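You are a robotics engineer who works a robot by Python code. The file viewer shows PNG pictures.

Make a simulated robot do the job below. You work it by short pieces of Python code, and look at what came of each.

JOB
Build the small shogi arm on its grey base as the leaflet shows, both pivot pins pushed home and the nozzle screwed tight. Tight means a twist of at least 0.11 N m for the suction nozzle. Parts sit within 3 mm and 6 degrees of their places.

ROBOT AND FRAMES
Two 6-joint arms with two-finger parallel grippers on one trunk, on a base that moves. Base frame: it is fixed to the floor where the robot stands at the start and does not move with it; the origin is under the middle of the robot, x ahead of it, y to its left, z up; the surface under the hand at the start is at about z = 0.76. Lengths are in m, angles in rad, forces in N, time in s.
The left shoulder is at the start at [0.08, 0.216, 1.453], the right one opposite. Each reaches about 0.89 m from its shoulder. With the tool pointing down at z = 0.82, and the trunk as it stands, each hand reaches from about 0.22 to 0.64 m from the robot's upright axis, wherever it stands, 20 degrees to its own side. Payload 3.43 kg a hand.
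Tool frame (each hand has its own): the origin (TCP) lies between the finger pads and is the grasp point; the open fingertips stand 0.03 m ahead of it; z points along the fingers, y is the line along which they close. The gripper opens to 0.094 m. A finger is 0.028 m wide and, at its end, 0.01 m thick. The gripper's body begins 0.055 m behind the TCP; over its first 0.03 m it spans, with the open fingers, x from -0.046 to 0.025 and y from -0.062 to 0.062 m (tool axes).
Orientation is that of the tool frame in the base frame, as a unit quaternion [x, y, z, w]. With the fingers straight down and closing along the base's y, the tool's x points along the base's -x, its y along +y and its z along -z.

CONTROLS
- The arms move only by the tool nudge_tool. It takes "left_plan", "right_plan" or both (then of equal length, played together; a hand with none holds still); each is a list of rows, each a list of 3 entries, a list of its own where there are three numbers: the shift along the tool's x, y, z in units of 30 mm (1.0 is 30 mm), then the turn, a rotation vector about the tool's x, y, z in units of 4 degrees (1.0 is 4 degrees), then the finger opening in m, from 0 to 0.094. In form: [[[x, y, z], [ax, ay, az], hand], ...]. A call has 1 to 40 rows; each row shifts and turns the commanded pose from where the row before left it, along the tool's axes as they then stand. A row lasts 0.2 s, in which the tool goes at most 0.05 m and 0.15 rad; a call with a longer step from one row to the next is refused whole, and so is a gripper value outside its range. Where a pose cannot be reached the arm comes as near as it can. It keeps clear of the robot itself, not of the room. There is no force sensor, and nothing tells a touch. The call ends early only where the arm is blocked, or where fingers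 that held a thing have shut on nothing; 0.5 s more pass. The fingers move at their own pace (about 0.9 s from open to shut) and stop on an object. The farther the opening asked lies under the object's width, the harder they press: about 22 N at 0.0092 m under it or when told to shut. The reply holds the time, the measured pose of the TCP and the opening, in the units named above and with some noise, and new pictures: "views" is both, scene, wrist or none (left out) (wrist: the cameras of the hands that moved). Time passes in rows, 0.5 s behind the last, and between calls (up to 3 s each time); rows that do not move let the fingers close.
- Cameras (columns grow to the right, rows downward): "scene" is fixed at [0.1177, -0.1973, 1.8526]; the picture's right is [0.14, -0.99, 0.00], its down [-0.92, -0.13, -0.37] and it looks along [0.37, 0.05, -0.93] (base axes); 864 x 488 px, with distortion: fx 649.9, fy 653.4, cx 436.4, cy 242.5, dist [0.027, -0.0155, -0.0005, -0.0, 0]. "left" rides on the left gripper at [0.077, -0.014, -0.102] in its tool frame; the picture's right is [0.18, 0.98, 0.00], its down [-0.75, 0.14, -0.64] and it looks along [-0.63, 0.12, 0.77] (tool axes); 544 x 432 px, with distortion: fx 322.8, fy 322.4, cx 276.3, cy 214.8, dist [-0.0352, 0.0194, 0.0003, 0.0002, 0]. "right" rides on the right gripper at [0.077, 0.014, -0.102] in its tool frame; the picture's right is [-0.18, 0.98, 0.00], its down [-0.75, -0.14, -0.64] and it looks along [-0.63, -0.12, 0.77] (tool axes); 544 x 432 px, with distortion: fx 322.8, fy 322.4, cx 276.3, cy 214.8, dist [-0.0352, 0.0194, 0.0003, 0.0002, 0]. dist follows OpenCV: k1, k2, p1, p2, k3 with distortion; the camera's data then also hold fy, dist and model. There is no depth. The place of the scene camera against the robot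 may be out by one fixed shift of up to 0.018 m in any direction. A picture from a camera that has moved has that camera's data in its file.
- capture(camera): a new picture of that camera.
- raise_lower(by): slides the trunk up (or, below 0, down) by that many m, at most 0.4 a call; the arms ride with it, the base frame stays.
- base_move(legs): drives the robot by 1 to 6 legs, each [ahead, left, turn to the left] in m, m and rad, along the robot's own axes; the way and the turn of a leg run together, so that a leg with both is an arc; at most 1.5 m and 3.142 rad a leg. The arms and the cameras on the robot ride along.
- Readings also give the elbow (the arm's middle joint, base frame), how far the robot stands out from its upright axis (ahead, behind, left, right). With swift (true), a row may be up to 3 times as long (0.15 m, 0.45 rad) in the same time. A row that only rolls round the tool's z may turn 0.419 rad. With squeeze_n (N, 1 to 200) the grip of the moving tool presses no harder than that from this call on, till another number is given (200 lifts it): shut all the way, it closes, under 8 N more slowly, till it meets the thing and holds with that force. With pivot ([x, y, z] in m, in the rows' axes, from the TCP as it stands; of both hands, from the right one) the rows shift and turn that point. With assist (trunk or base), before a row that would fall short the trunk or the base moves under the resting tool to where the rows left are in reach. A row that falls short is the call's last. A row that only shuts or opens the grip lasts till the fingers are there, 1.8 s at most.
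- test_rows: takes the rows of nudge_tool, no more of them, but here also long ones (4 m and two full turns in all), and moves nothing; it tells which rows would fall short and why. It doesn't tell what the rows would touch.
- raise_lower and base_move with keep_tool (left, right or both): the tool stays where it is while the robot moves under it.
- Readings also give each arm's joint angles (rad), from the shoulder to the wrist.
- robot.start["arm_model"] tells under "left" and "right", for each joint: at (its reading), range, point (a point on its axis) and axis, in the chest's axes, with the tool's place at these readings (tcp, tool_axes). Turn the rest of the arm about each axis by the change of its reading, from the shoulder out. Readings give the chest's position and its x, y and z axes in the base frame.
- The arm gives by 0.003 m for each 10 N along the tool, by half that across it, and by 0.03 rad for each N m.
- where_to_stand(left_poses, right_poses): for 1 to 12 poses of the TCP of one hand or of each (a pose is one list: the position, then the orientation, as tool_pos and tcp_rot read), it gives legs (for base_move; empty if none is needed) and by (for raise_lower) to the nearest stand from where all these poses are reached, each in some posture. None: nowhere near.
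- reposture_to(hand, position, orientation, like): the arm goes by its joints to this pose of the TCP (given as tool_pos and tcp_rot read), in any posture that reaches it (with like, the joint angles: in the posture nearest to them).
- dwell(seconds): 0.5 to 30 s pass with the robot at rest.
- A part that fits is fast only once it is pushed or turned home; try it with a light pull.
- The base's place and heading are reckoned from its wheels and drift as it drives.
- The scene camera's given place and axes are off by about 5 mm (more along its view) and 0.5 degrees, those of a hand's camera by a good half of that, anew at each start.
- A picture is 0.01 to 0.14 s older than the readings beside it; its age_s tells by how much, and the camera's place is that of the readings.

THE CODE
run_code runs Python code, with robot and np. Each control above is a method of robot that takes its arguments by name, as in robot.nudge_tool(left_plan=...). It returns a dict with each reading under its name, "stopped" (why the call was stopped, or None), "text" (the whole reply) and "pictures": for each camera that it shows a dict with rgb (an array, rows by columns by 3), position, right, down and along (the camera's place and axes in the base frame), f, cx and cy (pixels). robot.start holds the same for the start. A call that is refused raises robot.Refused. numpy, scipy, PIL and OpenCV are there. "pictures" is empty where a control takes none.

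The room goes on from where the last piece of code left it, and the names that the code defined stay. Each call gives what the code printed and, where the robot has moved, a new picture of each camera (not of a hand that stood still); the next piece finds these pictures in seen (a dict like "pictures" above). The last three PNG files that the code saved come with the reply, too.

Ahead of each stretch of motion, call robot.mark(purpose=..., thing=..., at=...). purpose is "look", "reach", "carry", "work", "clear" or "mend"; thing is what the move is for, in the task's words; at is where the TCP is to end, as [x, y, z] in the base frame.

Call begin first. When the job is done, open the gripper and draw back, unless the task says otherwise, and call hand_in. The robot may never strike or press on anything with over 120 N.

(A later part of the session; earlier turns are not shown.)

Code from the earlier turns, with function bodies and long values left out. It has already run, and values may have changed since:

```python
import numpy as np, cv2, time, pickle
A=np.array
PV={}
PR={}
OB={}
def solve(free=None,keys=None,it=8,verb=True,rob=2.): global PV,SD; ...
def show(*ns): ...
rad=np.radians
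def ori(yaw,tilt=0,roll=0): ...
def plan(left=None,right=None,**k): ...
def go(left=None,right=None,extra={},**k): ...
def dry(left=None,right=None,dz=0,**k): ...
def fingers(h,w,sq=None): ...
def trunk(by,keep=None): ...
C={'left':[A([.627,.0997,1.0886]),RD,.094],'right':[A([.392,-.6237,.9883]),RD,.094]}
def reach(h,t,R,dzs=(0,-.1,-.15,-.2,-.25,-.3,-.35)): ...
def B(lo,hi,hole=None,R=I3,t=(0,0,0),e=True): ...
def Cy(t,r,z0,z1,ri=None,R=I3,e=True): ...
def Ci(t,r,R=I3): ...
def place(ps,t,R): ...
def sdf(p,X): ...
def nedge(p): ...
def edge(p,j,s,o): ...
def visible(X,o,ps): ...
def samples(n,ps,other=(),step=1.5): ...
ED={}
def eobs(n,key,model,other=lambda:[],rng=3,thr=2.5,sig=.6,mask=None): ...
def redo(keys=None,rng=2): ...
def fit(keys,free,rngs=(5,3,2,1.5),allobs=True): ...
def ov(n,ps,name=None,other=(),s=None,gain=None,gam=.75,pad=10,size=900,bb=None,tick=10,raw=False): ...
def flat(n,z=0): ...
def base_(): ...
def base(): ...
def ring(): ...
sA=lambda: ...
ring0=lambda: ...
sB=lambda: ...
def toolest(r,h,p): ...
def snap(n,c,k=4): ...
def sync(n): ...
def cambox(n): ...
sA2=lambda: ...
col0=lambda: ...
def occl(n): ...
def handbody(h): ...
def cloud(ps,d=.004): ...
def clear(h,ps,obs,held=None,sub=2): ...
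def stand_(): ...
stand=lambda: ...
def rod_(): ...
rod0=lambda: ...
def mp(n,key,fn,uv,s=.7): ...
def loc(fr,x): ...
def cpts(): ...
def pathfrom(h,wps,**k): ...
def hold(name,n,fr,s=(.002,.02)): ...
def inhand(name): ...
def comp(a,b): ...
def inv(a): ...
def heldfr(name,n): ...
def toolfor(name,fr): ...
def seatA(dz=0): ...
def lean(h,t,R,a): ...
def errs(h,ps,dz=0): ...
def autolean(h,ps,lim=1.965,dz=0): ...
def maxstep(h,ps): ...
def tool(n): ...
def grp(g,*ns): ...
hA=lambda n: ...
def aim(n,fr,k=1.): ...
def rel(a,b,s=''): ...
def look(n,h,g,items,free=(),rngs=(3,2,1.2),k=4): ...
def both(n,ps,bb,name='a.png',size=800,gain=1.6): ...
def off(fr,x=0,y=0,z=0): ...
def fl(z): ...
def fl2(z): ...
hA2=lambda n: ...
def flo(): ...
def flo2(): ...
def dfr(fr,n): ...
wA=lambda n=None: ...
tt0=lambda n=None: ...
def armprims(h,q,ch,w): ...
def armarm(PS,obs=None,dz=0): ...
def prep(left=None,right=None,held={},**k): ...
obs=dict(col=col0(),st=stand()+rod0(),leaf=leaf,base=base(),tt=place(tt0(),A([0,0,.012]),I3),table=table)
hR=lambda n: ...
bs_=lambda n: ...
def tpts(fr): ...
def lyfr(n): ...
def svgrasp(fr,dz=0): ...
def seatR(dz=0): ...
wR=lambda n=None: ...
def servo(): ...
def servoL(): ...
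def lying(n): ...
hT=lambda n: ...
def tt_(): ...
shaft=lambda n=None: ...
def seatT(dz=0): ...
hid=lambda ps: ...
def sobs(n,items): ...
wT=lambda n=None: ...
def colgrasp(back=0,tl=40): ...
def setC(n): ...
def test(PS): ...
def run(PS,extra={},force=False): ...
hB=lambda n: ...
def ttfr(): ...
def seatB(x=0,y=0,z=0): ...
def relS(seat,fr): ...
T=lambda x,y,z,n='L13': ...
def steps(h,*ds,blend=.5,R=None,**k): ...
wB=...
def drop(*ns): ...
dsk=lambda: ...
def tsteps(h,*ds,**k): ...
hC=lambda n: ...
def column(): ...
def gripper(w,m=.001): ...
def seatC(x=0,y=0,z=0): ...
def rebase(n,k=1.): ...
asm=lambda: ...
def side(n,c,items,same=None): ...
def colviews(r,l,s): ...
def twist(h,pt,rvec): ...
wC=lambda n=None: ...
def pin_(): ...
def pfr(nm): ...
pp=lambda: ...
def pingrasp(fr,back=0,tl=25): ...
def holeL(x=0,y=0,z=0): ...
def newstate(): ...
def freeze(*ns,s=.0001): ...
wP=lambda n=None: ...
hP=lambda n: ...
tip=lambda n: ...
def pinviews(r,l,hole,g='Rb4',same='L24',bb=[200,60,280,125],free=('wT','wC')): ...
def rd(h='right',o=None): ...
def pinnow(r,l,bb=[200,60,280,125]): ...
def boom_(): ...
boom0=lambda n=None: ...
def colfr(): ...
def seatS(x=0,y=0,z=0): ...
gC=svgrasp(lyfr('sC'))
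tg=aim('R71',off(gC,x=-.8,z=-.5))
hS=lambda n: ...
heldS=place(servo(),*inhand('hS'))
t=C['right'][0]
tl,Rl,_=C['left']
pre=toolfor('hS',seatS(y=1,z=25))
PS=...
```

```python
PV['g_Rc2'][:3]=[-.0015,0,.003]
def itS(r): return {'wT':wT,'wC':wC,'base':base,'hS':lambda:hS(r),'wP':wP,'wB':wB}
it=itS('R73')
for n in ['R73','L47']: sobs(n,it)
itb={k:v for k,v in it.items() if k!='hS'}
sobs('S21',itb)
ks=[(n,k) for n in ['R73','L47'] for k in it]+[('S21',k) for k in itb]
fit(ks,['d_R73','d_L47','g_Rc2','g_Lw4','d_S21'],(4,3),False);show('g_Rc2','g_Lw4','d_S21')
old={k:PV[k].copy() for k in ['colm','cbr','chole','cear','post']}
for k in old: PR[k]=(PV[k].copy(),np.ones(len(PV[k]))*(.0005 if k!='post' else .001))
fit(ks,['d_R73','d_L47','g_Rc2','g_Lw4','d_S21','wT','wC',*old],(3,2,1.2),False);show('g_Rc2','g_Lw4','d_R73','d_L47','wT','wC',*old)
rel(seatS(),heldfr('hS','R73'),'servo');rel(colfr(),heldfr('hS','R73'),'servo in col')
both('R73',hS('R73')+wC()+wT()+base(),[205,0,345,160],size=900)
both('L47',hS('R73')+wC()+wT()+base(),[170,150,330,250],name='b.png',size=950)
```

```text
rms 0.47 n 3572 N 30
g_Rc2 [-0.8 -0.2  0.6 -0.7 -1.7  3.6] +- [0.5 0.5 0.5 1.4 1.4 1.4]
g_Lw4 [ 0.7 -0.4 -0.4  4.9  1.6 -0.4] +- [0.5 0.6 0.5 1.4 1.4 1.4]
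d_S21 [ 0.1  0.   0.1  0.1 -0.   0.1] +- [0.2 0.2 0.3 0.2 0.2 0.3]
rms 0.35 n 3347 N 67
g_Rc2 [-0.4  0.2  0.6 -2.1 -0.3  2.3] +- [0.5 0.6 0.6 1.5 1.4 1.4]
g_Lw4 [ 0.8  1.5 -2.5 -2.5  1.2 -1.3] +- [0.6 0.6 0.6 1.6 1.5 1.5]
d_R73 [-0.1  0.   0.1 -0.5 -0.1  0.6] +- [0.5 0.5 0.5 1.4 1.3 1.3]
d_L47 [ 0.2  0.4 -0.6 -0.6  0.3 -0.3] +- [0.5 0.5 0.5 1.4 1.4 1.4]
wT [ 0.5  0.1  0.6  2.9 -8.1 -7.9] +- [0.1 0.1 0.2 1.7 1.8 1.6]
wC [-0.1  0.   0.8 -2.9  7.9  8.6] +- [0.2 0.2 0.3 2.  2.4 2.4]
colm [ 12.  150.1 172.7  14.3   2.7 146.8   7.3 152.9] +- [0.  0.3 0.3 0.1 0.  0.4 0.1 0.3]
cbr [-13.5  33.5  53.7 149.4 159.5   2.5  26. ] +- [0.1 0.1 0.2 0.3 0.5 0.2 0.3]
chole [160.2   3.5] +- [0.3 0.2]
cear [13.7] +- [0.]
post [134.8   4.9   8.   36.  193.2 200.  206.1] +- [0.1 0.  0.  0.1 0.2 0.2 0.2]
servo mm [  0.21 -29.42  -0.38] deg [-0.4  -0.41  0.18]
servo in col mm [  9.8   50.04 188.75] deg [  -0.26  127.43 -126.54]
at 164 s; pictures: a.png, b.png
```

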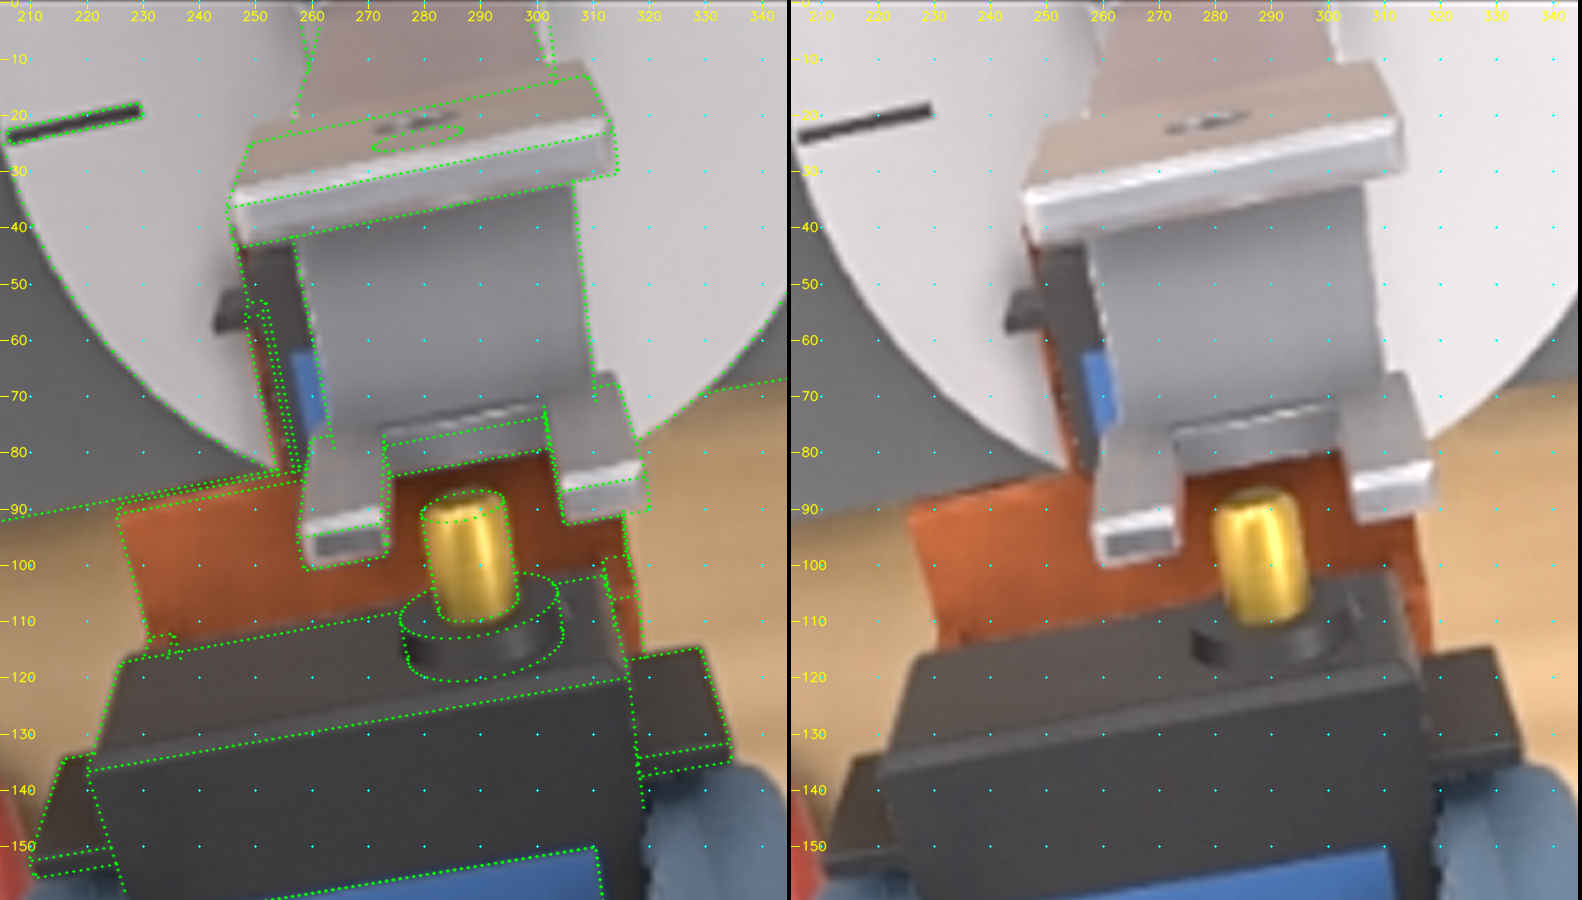

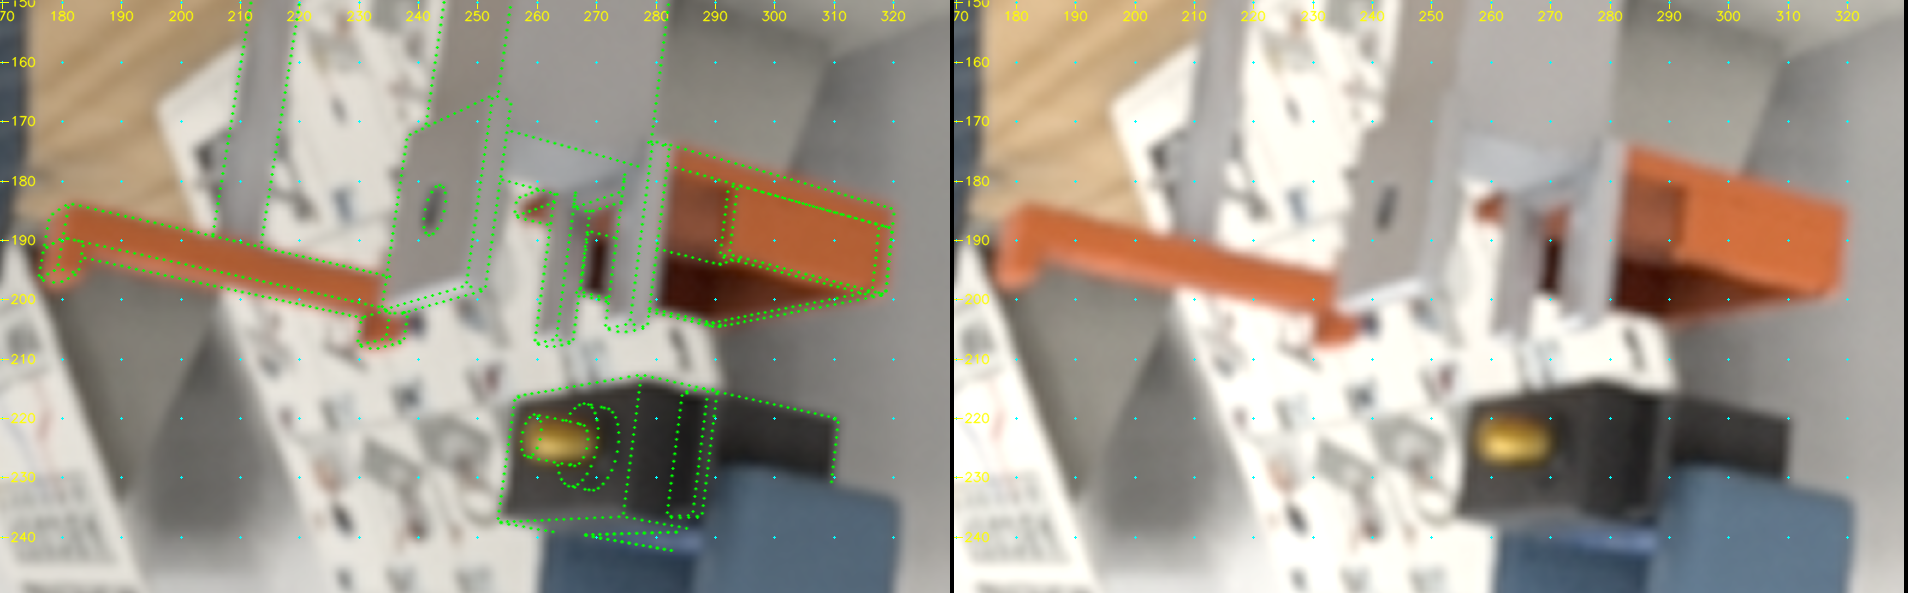

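```python
PV['colm'][3]=.0145;PV['colm'][4]=.0038;PV['colm'][2]=.172;PR['colm']=(PV['colm'].copy(),A([.1,.5,.5,.02,.02,.5,.2,.5])*1e-3)
mp('R73','holeU',lambda:loc(colfr(),[0,-PV['colm'][3],PV['chole'][0]]),[278.3,21.5],.15)
mp('L47','holeU',lambda:loc(colfr(),[0,-PV['colm'][3],PV['chole'][0]]),[242.4,184.5],.15)
fit(ks,['d_R73','d_L47','g_Rc2','g_Lw4','d_S21','wT','wC',*old],(2,1.2,1.),False);show('g_Rc2','g_Lw4','wT','wC',*old)
e,Re=rel(seatS(),heldfr('hS','R73'),'servo');rel(colfr(),heldfr('hS','R73'),'servo in col')
both('R73',hS('R73')+wC()+wT()+base(),[205,0,345,160],size=900)
both('L47',hS('R73')+wC()+wT()+base(),[170,150,330,250],name='b.png',size=950)
```

```text
rms 0.36 n 3365 N 67
g_Rc2 [-0.4  0.2  0.6 -2.2 -0.4  2.3] +- [0.5 0.6 0.6 1.5 1.4 1.4]
g_Lw4 [ 0.7  1.5 -2.7 -3.   0.6 -1.4] +- [0.6 0.6 0.6 1.6 1.5 1.5]
wT [ 0.5  0.1  0.6  3.7 -8.4 -7.9] +- [0.1 0.1 0.2 1.7 1.8 1.6]
wC [-0.1 -0.2  0.3 -6.7  8.4 12.8] +- [0.2 0.2 0.3 2.  2.4 2.6]
colm [ 12.  150.5 171.9  14.5   3.8 146.9   7.4 152.4] +- [0.  0.3 0.3 0.  0.  0.4 0.1 0.3]
cbr [-13.4  33.6  53.5 149.9 159.5   2.3  26.2] +- [0.1 0.1 0.2 0.3 0.5 0.2 0.3]
chole [160.4   3.6] +- [0.3 0.2]
cear [13.8] +- [0.]
post [134.8   4.9   8.   36.  193.2 200.  206.1] +- [0.1 0.  0.  0.1 0.2 0.2 0.2]
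servo mm [  0.09 -29.57  -0.2 ] deg [-0.58 -0.17  0.2 ]
servo in col mm [  9.99  49.66 189.46] deg [   0.03  127.74 -126.45]
at 164 s; pictures: a.png, b.png
```

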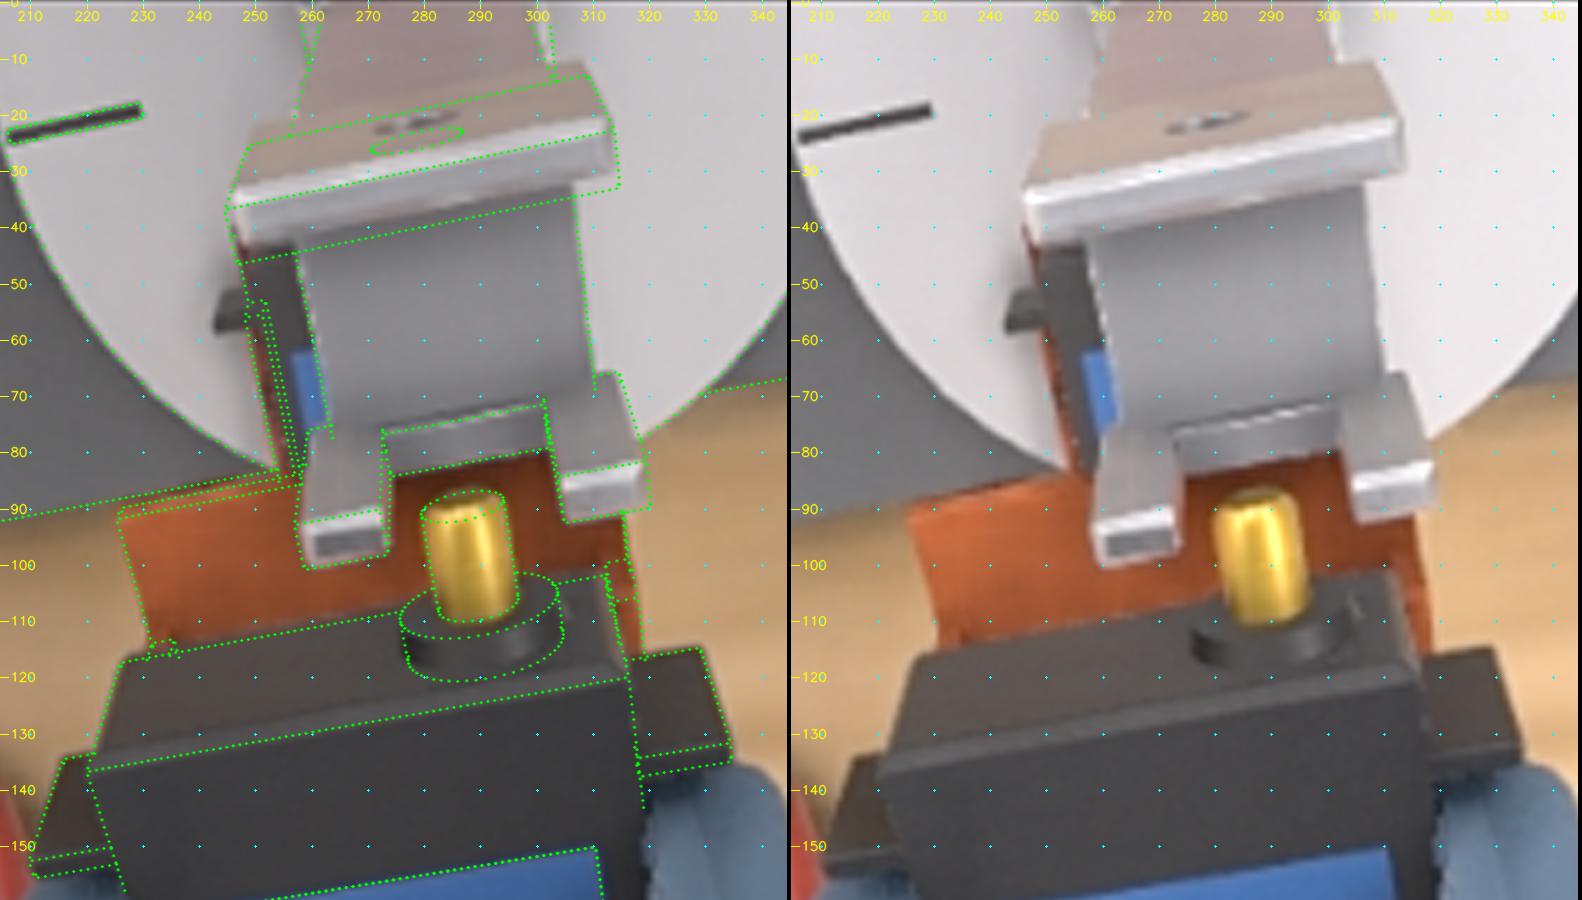

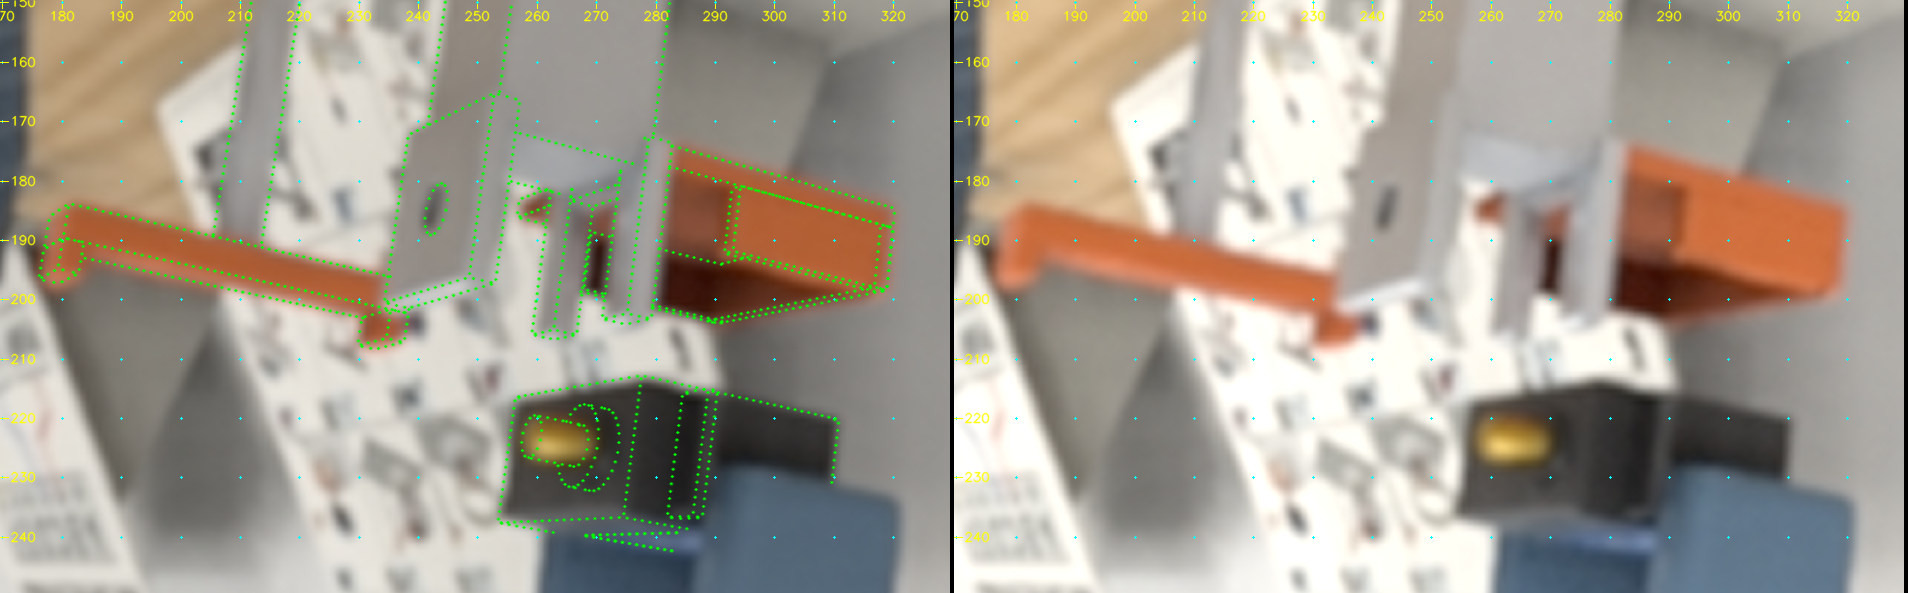

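```python
PV['colm'][3]=.0152;PV['colm'][4]=.0038;PR['colm']=(PV['colm'].copy(),A([.1,.5,.5,.5,.2,.5,.2,.5])*1e-3)
PV['wC'][3]+=.004
fr_=['d_R73','d_L47','g_Rc2','g_Lw4','d_S21','wT','wC',*old]
fit(ks,fr_,(1.5,1.2,1.),False);solve(fr_,ks+[('R73','holeU'),('L47','holeU')]);show('g_Rc2','g_Lw4','wT','wC',*old)
e,Re=rel(seatS(),heldfr('hS','R73'),'servo');rel(colfr(),heldfr('hS','R73'),'servo in col')
print(OB[('R73','holeU')]()*.15,OB[('L47','holeU')]()*.15)
both('R73',hS('R73')+wC()+wT()+base(),[205,0,345,160],size=900)
both('L47',hS('R73')+wC()+wT()+base(),[170,150,330,250],name='b.png',size=950)
both('S21',wC()+wT()+base()+wB()+wP(),[245,120,385,245],name='c.png',size=950)
```

```text
rms 0.34 n 3409 N 67
Traceback (most recent call last):
  File "code123", line 4, in <module>
    fit(ks,fr_,(1.5,1.2,1.),False);solve(fr_,ks+[('R73','holeU'),('L47','holeU')]);show('g_Rc2','g_Lw4','wT','wC',*old)
                                   ~~~~~^^^^^^^^^^^^^^^^^^^^^^^^^^^^^^^^^^^^^^^^^^
KeyError: ('R73', 'wP')
at 164 s; pictures: none, as the robot has not moved
```

```python
ok=lambda ks:[k for k in ks if k in OB]
solve(fr_,ok(ks)+[('R73','holeU'),('L47','holeU')]);show('g_Rc2','g_Lw4','wT','wC',*old)
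e,Re=rel(seatS(),heldfr('hS','R73'),'servo');rel(colfr(),heldfr('hS','R73'),'servo in col')
print(OB[('R73','holeU')]()*.15,OB[('L47','holeU')]()*.15)
both('R73',hS('R73')+wC()+wT()+base(),[205,0,345,160],size=900)
both('L47',hS('R73')+wC()+wT()+base(),[170,150,330,250],name='b.png',size=950)
both('S21',wC()+wT()+base()+wB()+wP(),[245,120,385,245],name='c.png',size=950)
```

```text
rms 0.34 n 3413 N 67
g_Rc2 [-0.2  0.   0.7 -1.4  0.3  1.5] +- [0.5 0.6 0.6 1.5 1.4 1.4]
g_Lw4 [ 0.3  1.6 -2.5 -2.9 -0.3 -0.4] +- [0.6 0.6 0.6 1.6 1.5 1.5]
wT [ 0.5  0.1  0.6  4.7 -7.9 -7.1] +- [0.1 0.1 0.2 1.7 1.8 1.6]
wC [ 0.2 -0.   0.4 -4.   6.2  6.6] +- [0.2 0.1 0.2 2.  2.3 2.2]
colm [ 12.  150.6 172.3  14.2   3.9 146.4   7.3 152.5] +- [0.  0.3 0.2 0.  0.  0.4 0.1 0.3]
cbr [-13.5  33.5  54.  149.8 159.5   2.3  25.6] +- [0.1 0.1 0.3 0.2 0.5 0.2 0.3]
chole [160.4   3.3] +- [0.2 0.1]
cear [14.4] +- [0.]
post [134.8   4.9   7.9  35.9 193.3 200.1 206.3] +- [0.1 0.  0.  0.1 0.2 0.2 0.2]
servo mm [  0.14 -29.46  -0.46] deg [-0.32 -0.43  0.05]
servo in col mm [  9.9   50.48 189.2 ] deg [  -0.41  127.39 -126.69]
[0.2155 0.4366] [0.0574 0.0063]
at 164 s; pictures: a.png, b.png, c.png
```

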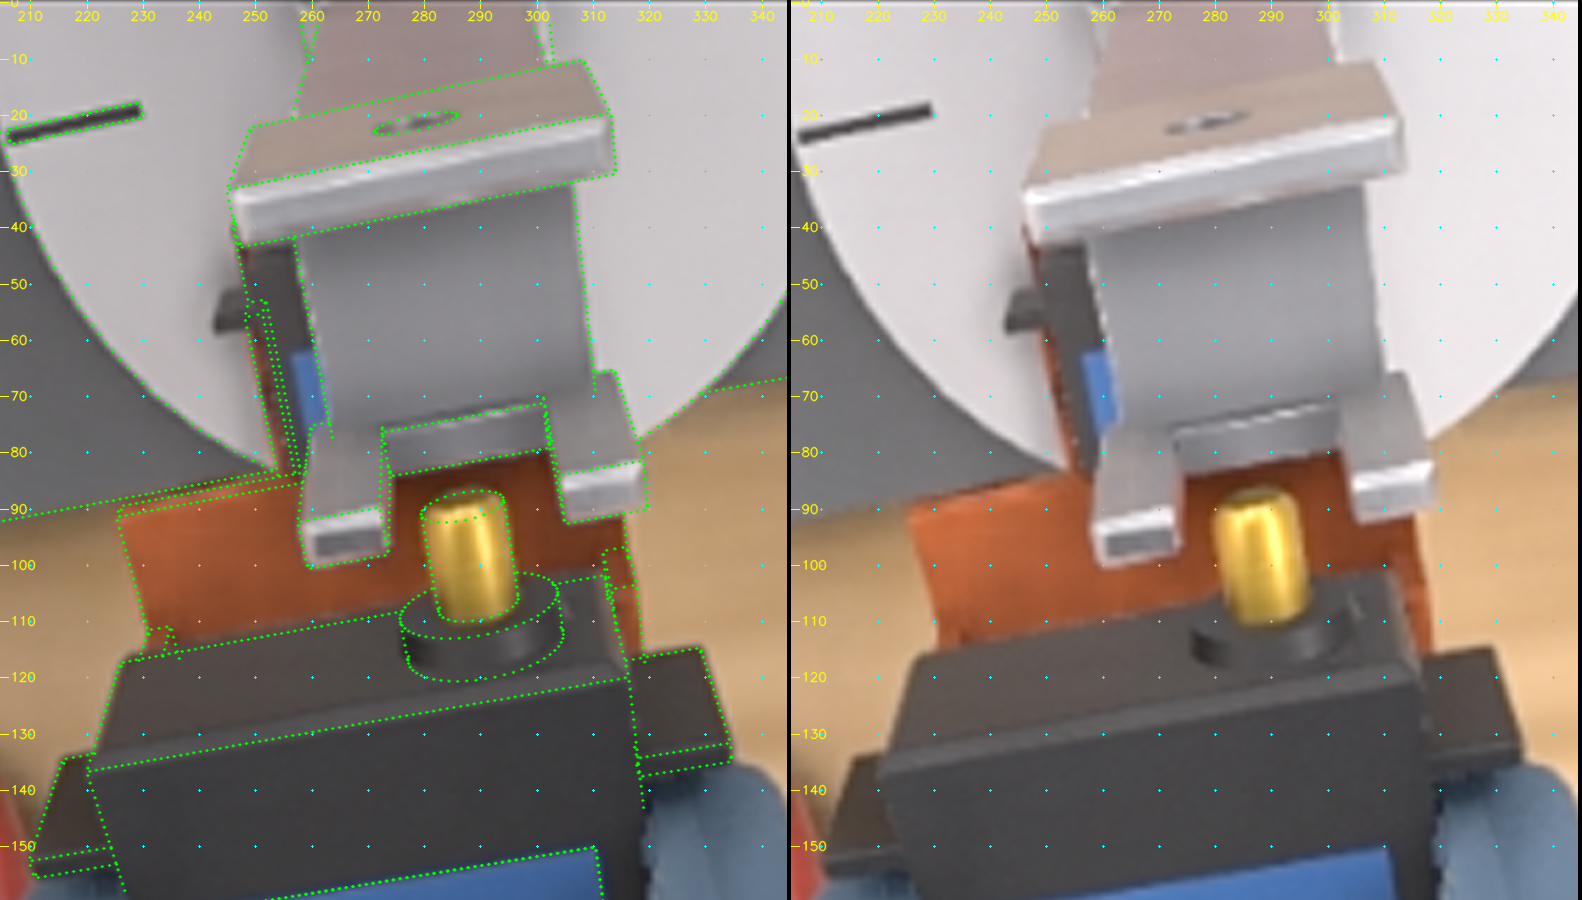

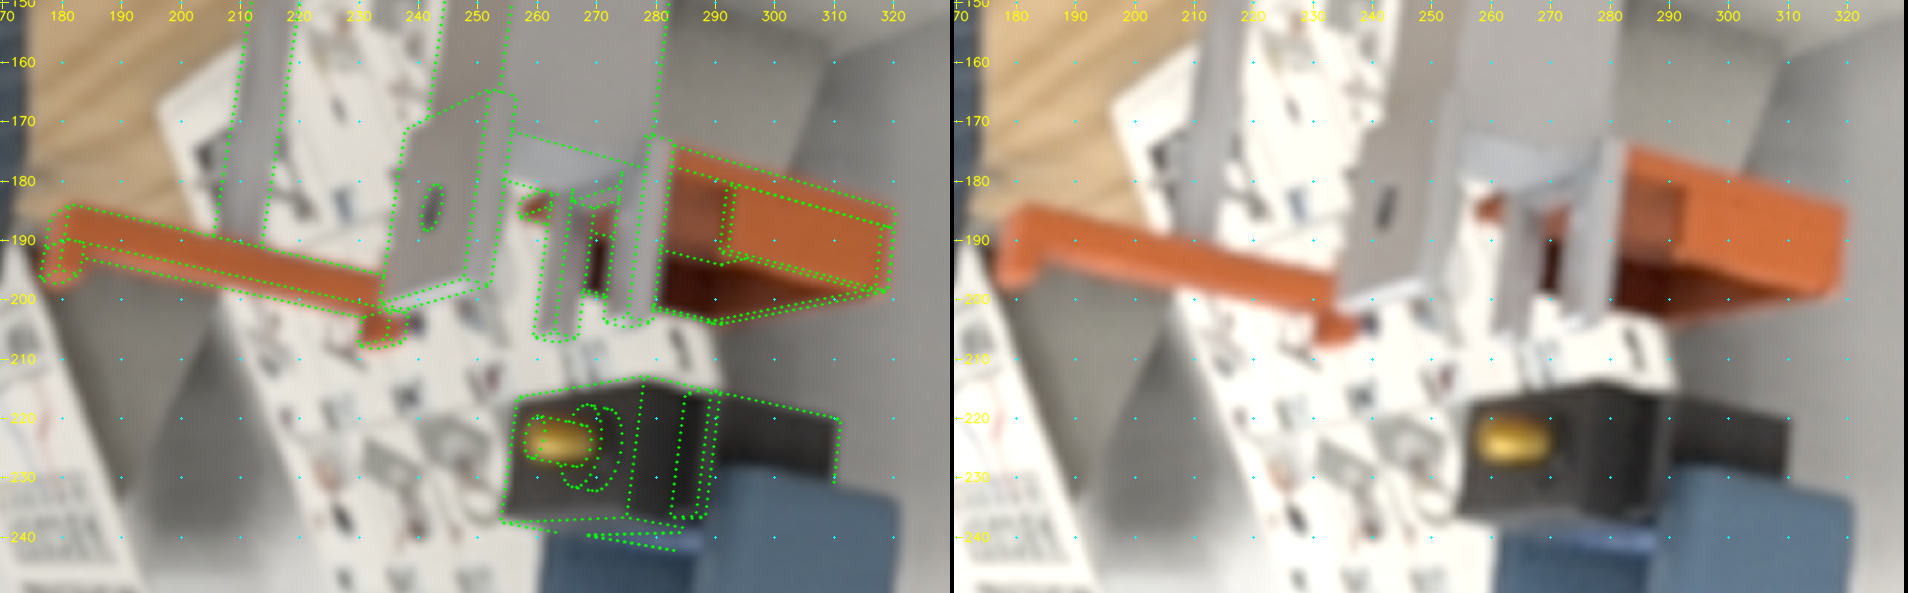

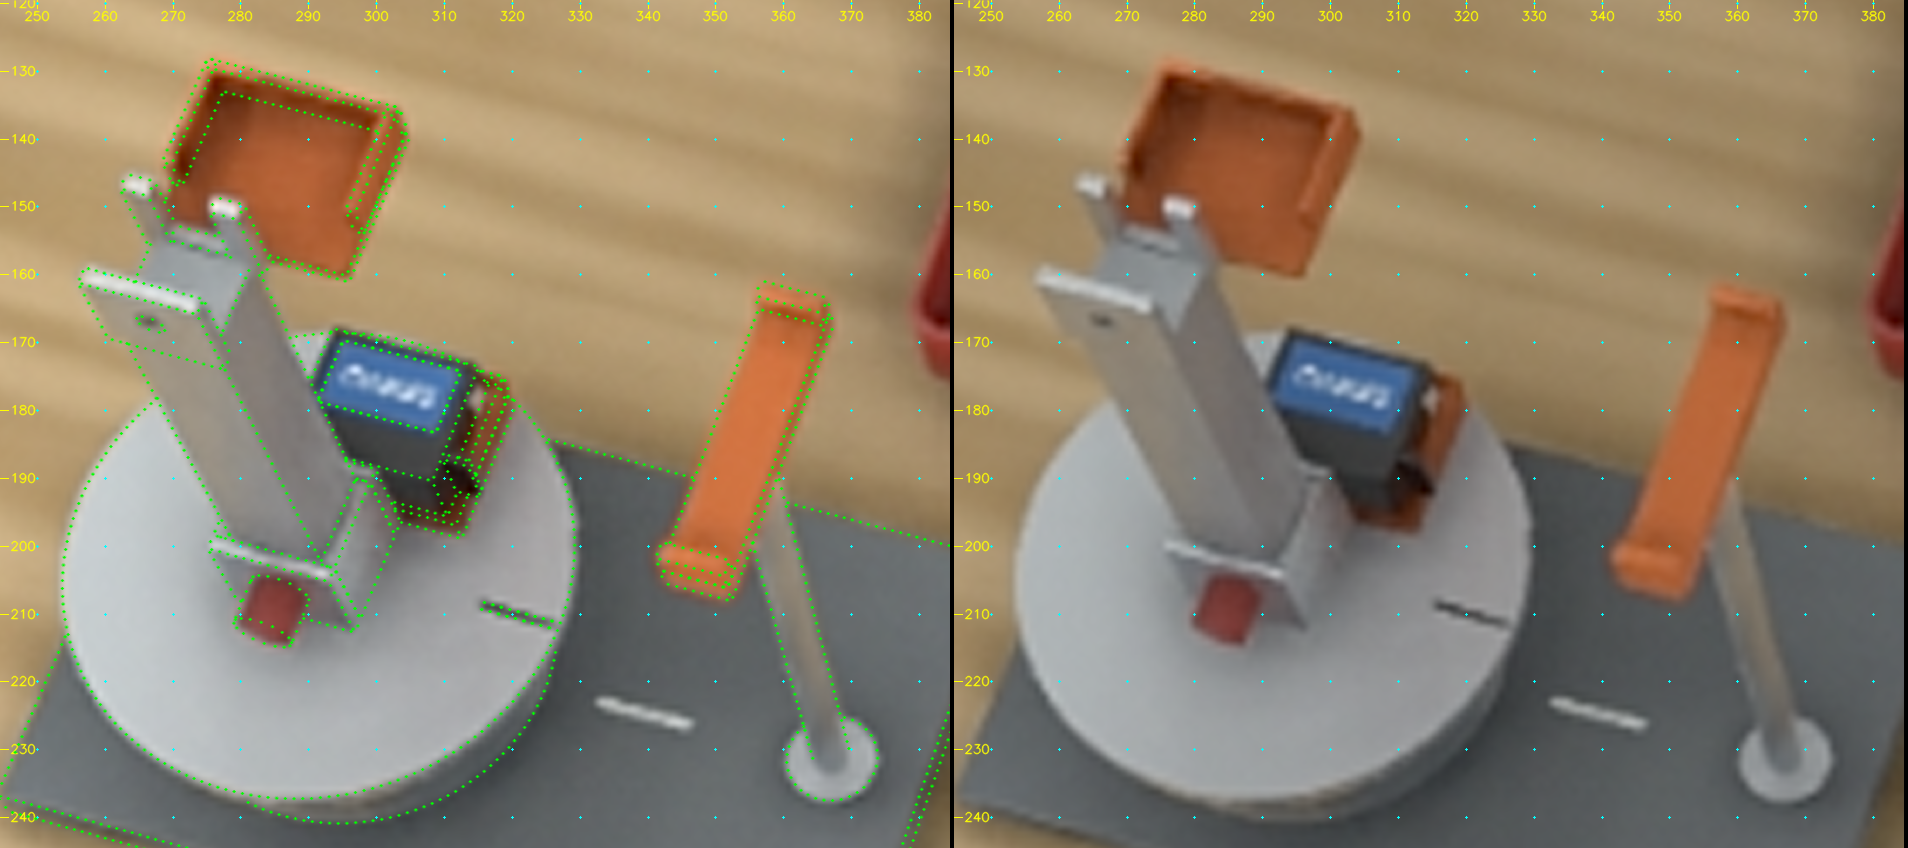

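```python
freeze(*old);OB.pop(('R73','holeU'));OB.pop(('L47','holeU'))
c0=loc(heldfr('hS','R73'),[0,0,.015])
t1,R1=twist('right',c0,A([0,0,rad(-.4)]))
go(right=[(t1+[0,0,-.0165],R1,None,.005)])
def meas(r,l,it,gr,gl,free=('wC',),rngs=(3,2,1.2)):
    newstate();snap(r,'right');grp(gr,r);snap(l,'left');grp(gl,l)
    for n in [r,l]: sobs(n,it)
    ks=[(n,k) for n in [r,l] for k in it]
    fit(ks,['d_'+r,'d_'+l],(4,),False);fit(ks,['d_'+r,'d_'+l,*free],rngs,False);show('d_'+r,'d_'+l,*free);return ks
meas('R74','L48',itS('R74'),'Rc2','Lw4')
rel(seatS(),heldfr('hS','R74'),'servo');rel(colfr(),heldfr('hS','R74'),'servo in col')
both('R74',hS('R74')+wC()+wT()+base(),[205,10,345,170],size=800)
both('L48',hS('R74')+wC()+wT()+base(),[225,155,330,240],name='b.png',size=900)
```

```text
right cmd [0.6188 0.1117 1.0121] read-cmd [-1.1 -1.   2.8] [ 0.3 -2.9  4.9] fk-cmd [-0.8 -0.4  3. ] [ 0.4 -5.4  4.3] w 0.0389
rms 0.43 n 3173 N 12
rms 0.35 n 2882 N 18
d_R74 [-0.1  0.4 -0.7 -0.4 -0.4  1. ] +- [0.1 0.1 0.1 0.5 0.4 0.4]
d_L48 [-0.2  0.6 -0.4 -0.5  0.1  0.4] +- [0.2 0.1 0.2 0.6 0.6 0.6]
wC [ 0.2 -0.1  0.6 -3.   6.3  6.2] +- [0.2 0.1 0.1 1.  1.4 1.7]
servo mm [ -0.75 -12.8    0.5 ] deg [-0.27  0.01  0.12]
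servo in col mm [ 10.79  49.52 172.53] deg [   0.14  127.53 -126.92]
at 166 s; pictures: scene, right, a.png, b.png
```

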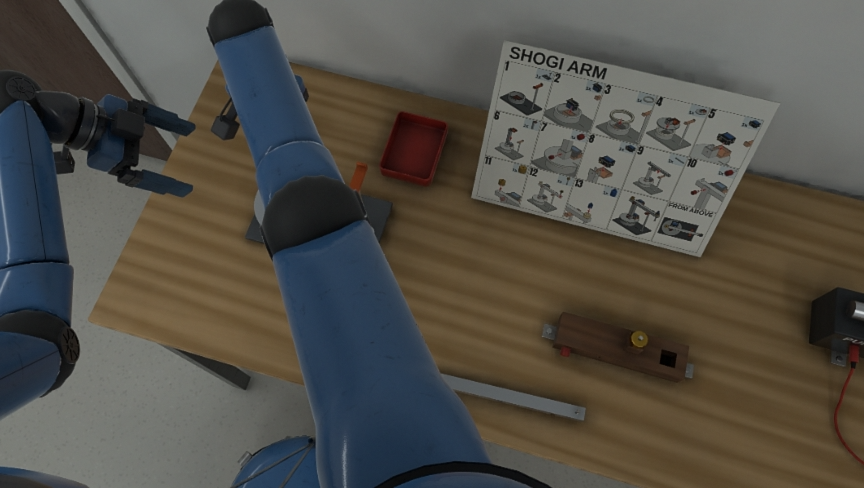

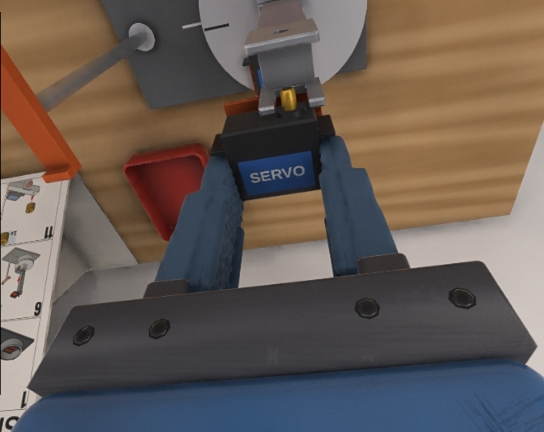

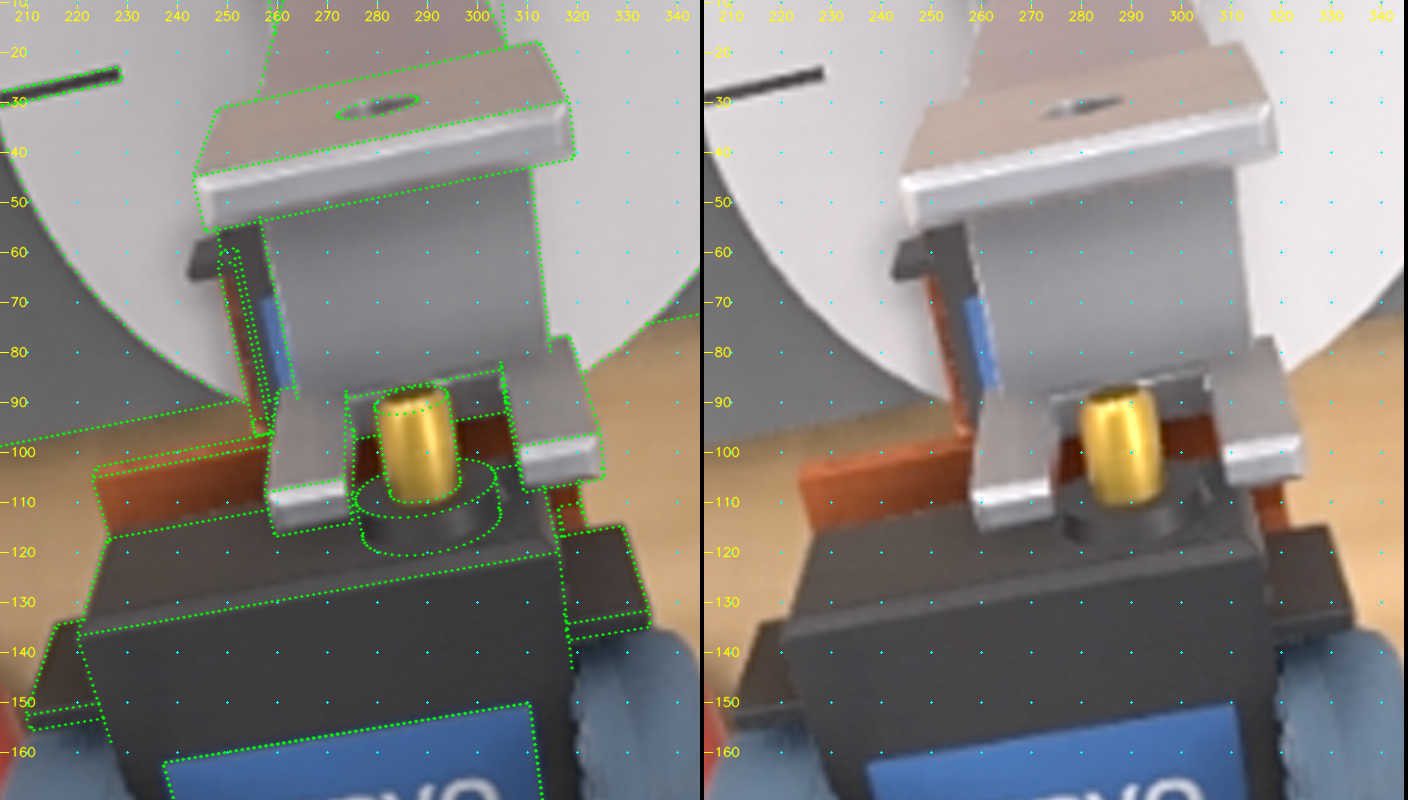

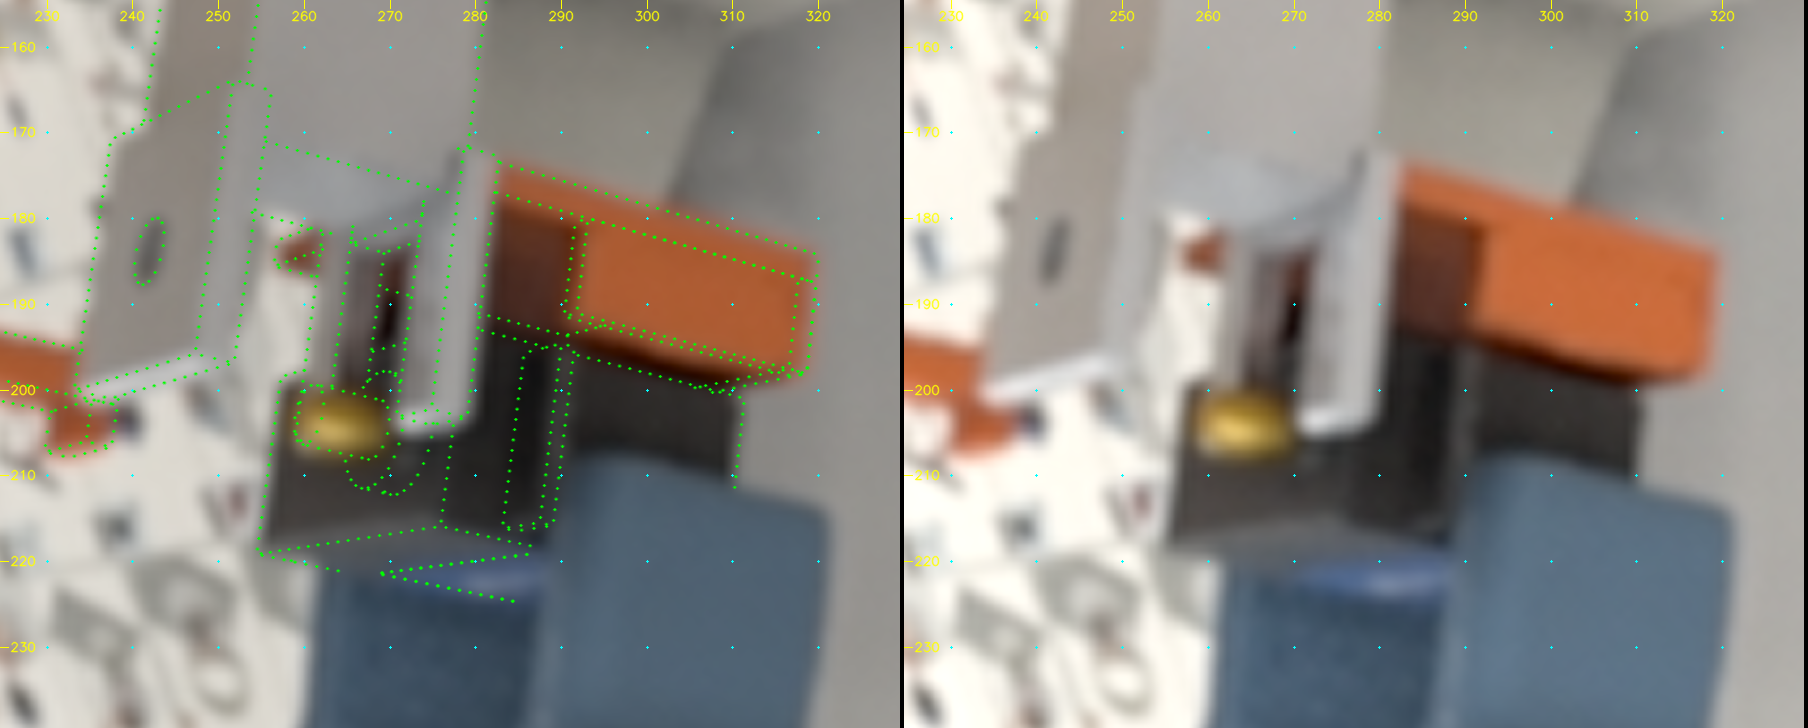

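```python
steps('right',(-.7,.4,-1.2,1.5),(0,0,-4.6,2.3),blend=.2)
meas('R75','L49',itS('R75'),'Rc2','Lw4',free=('wC','wT'))
rel(seatS(),heldfr('hS','R75'),'servo');rel(colfr(),heldfr('hS','R75'),'servo in col')
both('R75',hS('R75')+wC()+wT()+base(),[205,10,345,170],size=800)
both('L49',hS('R75')+wC()+wT()+base(),[225,155,330,240],name='b.png',size=900)
```

```text
right cmd [0.6193 0.1124 1.0063] read-cmd [ 0.1 -0.5  2.3] [ 0.3 -2.9  4.9] fk-cmd [-0.1 -0.5  3. ] [-0.1 -4.6  4.4] w 0.0389
rms 0.47 n 3160 N 12
rms 0.35 n 2906 N 24
d_R75 [ 0.  -0.4 -0.3 -0.5 -1.  -0.2] +- [0.1 0.2 0.1 0.5 0.4 0.6]
d_L49 [-0.4  0.4 -0.3 -0.7  0.1 -0.3] +- [0.2 0.2 0.2 0.7 0.6 0.8]
wC [ 0.1 -0.1  0.5 -5.3  7.   7.5] +- [0.2 0.1 0.1 2.  2.1 1.9]
wT [ 0.6  0.2  0.6  2.5 -9.  -8.3] +- [0.1 0.1 0.1 1.8 1.7 1.5]
servo mm [-0.13 -7.59  0.04] deg [-0.51  0.04  0.11]
servo in col mm [ 10.17  49.98 167.33] deg [   0.16  127.81 -126.67]
at 167 s; pictures: scene, right, a.png, b.png
```

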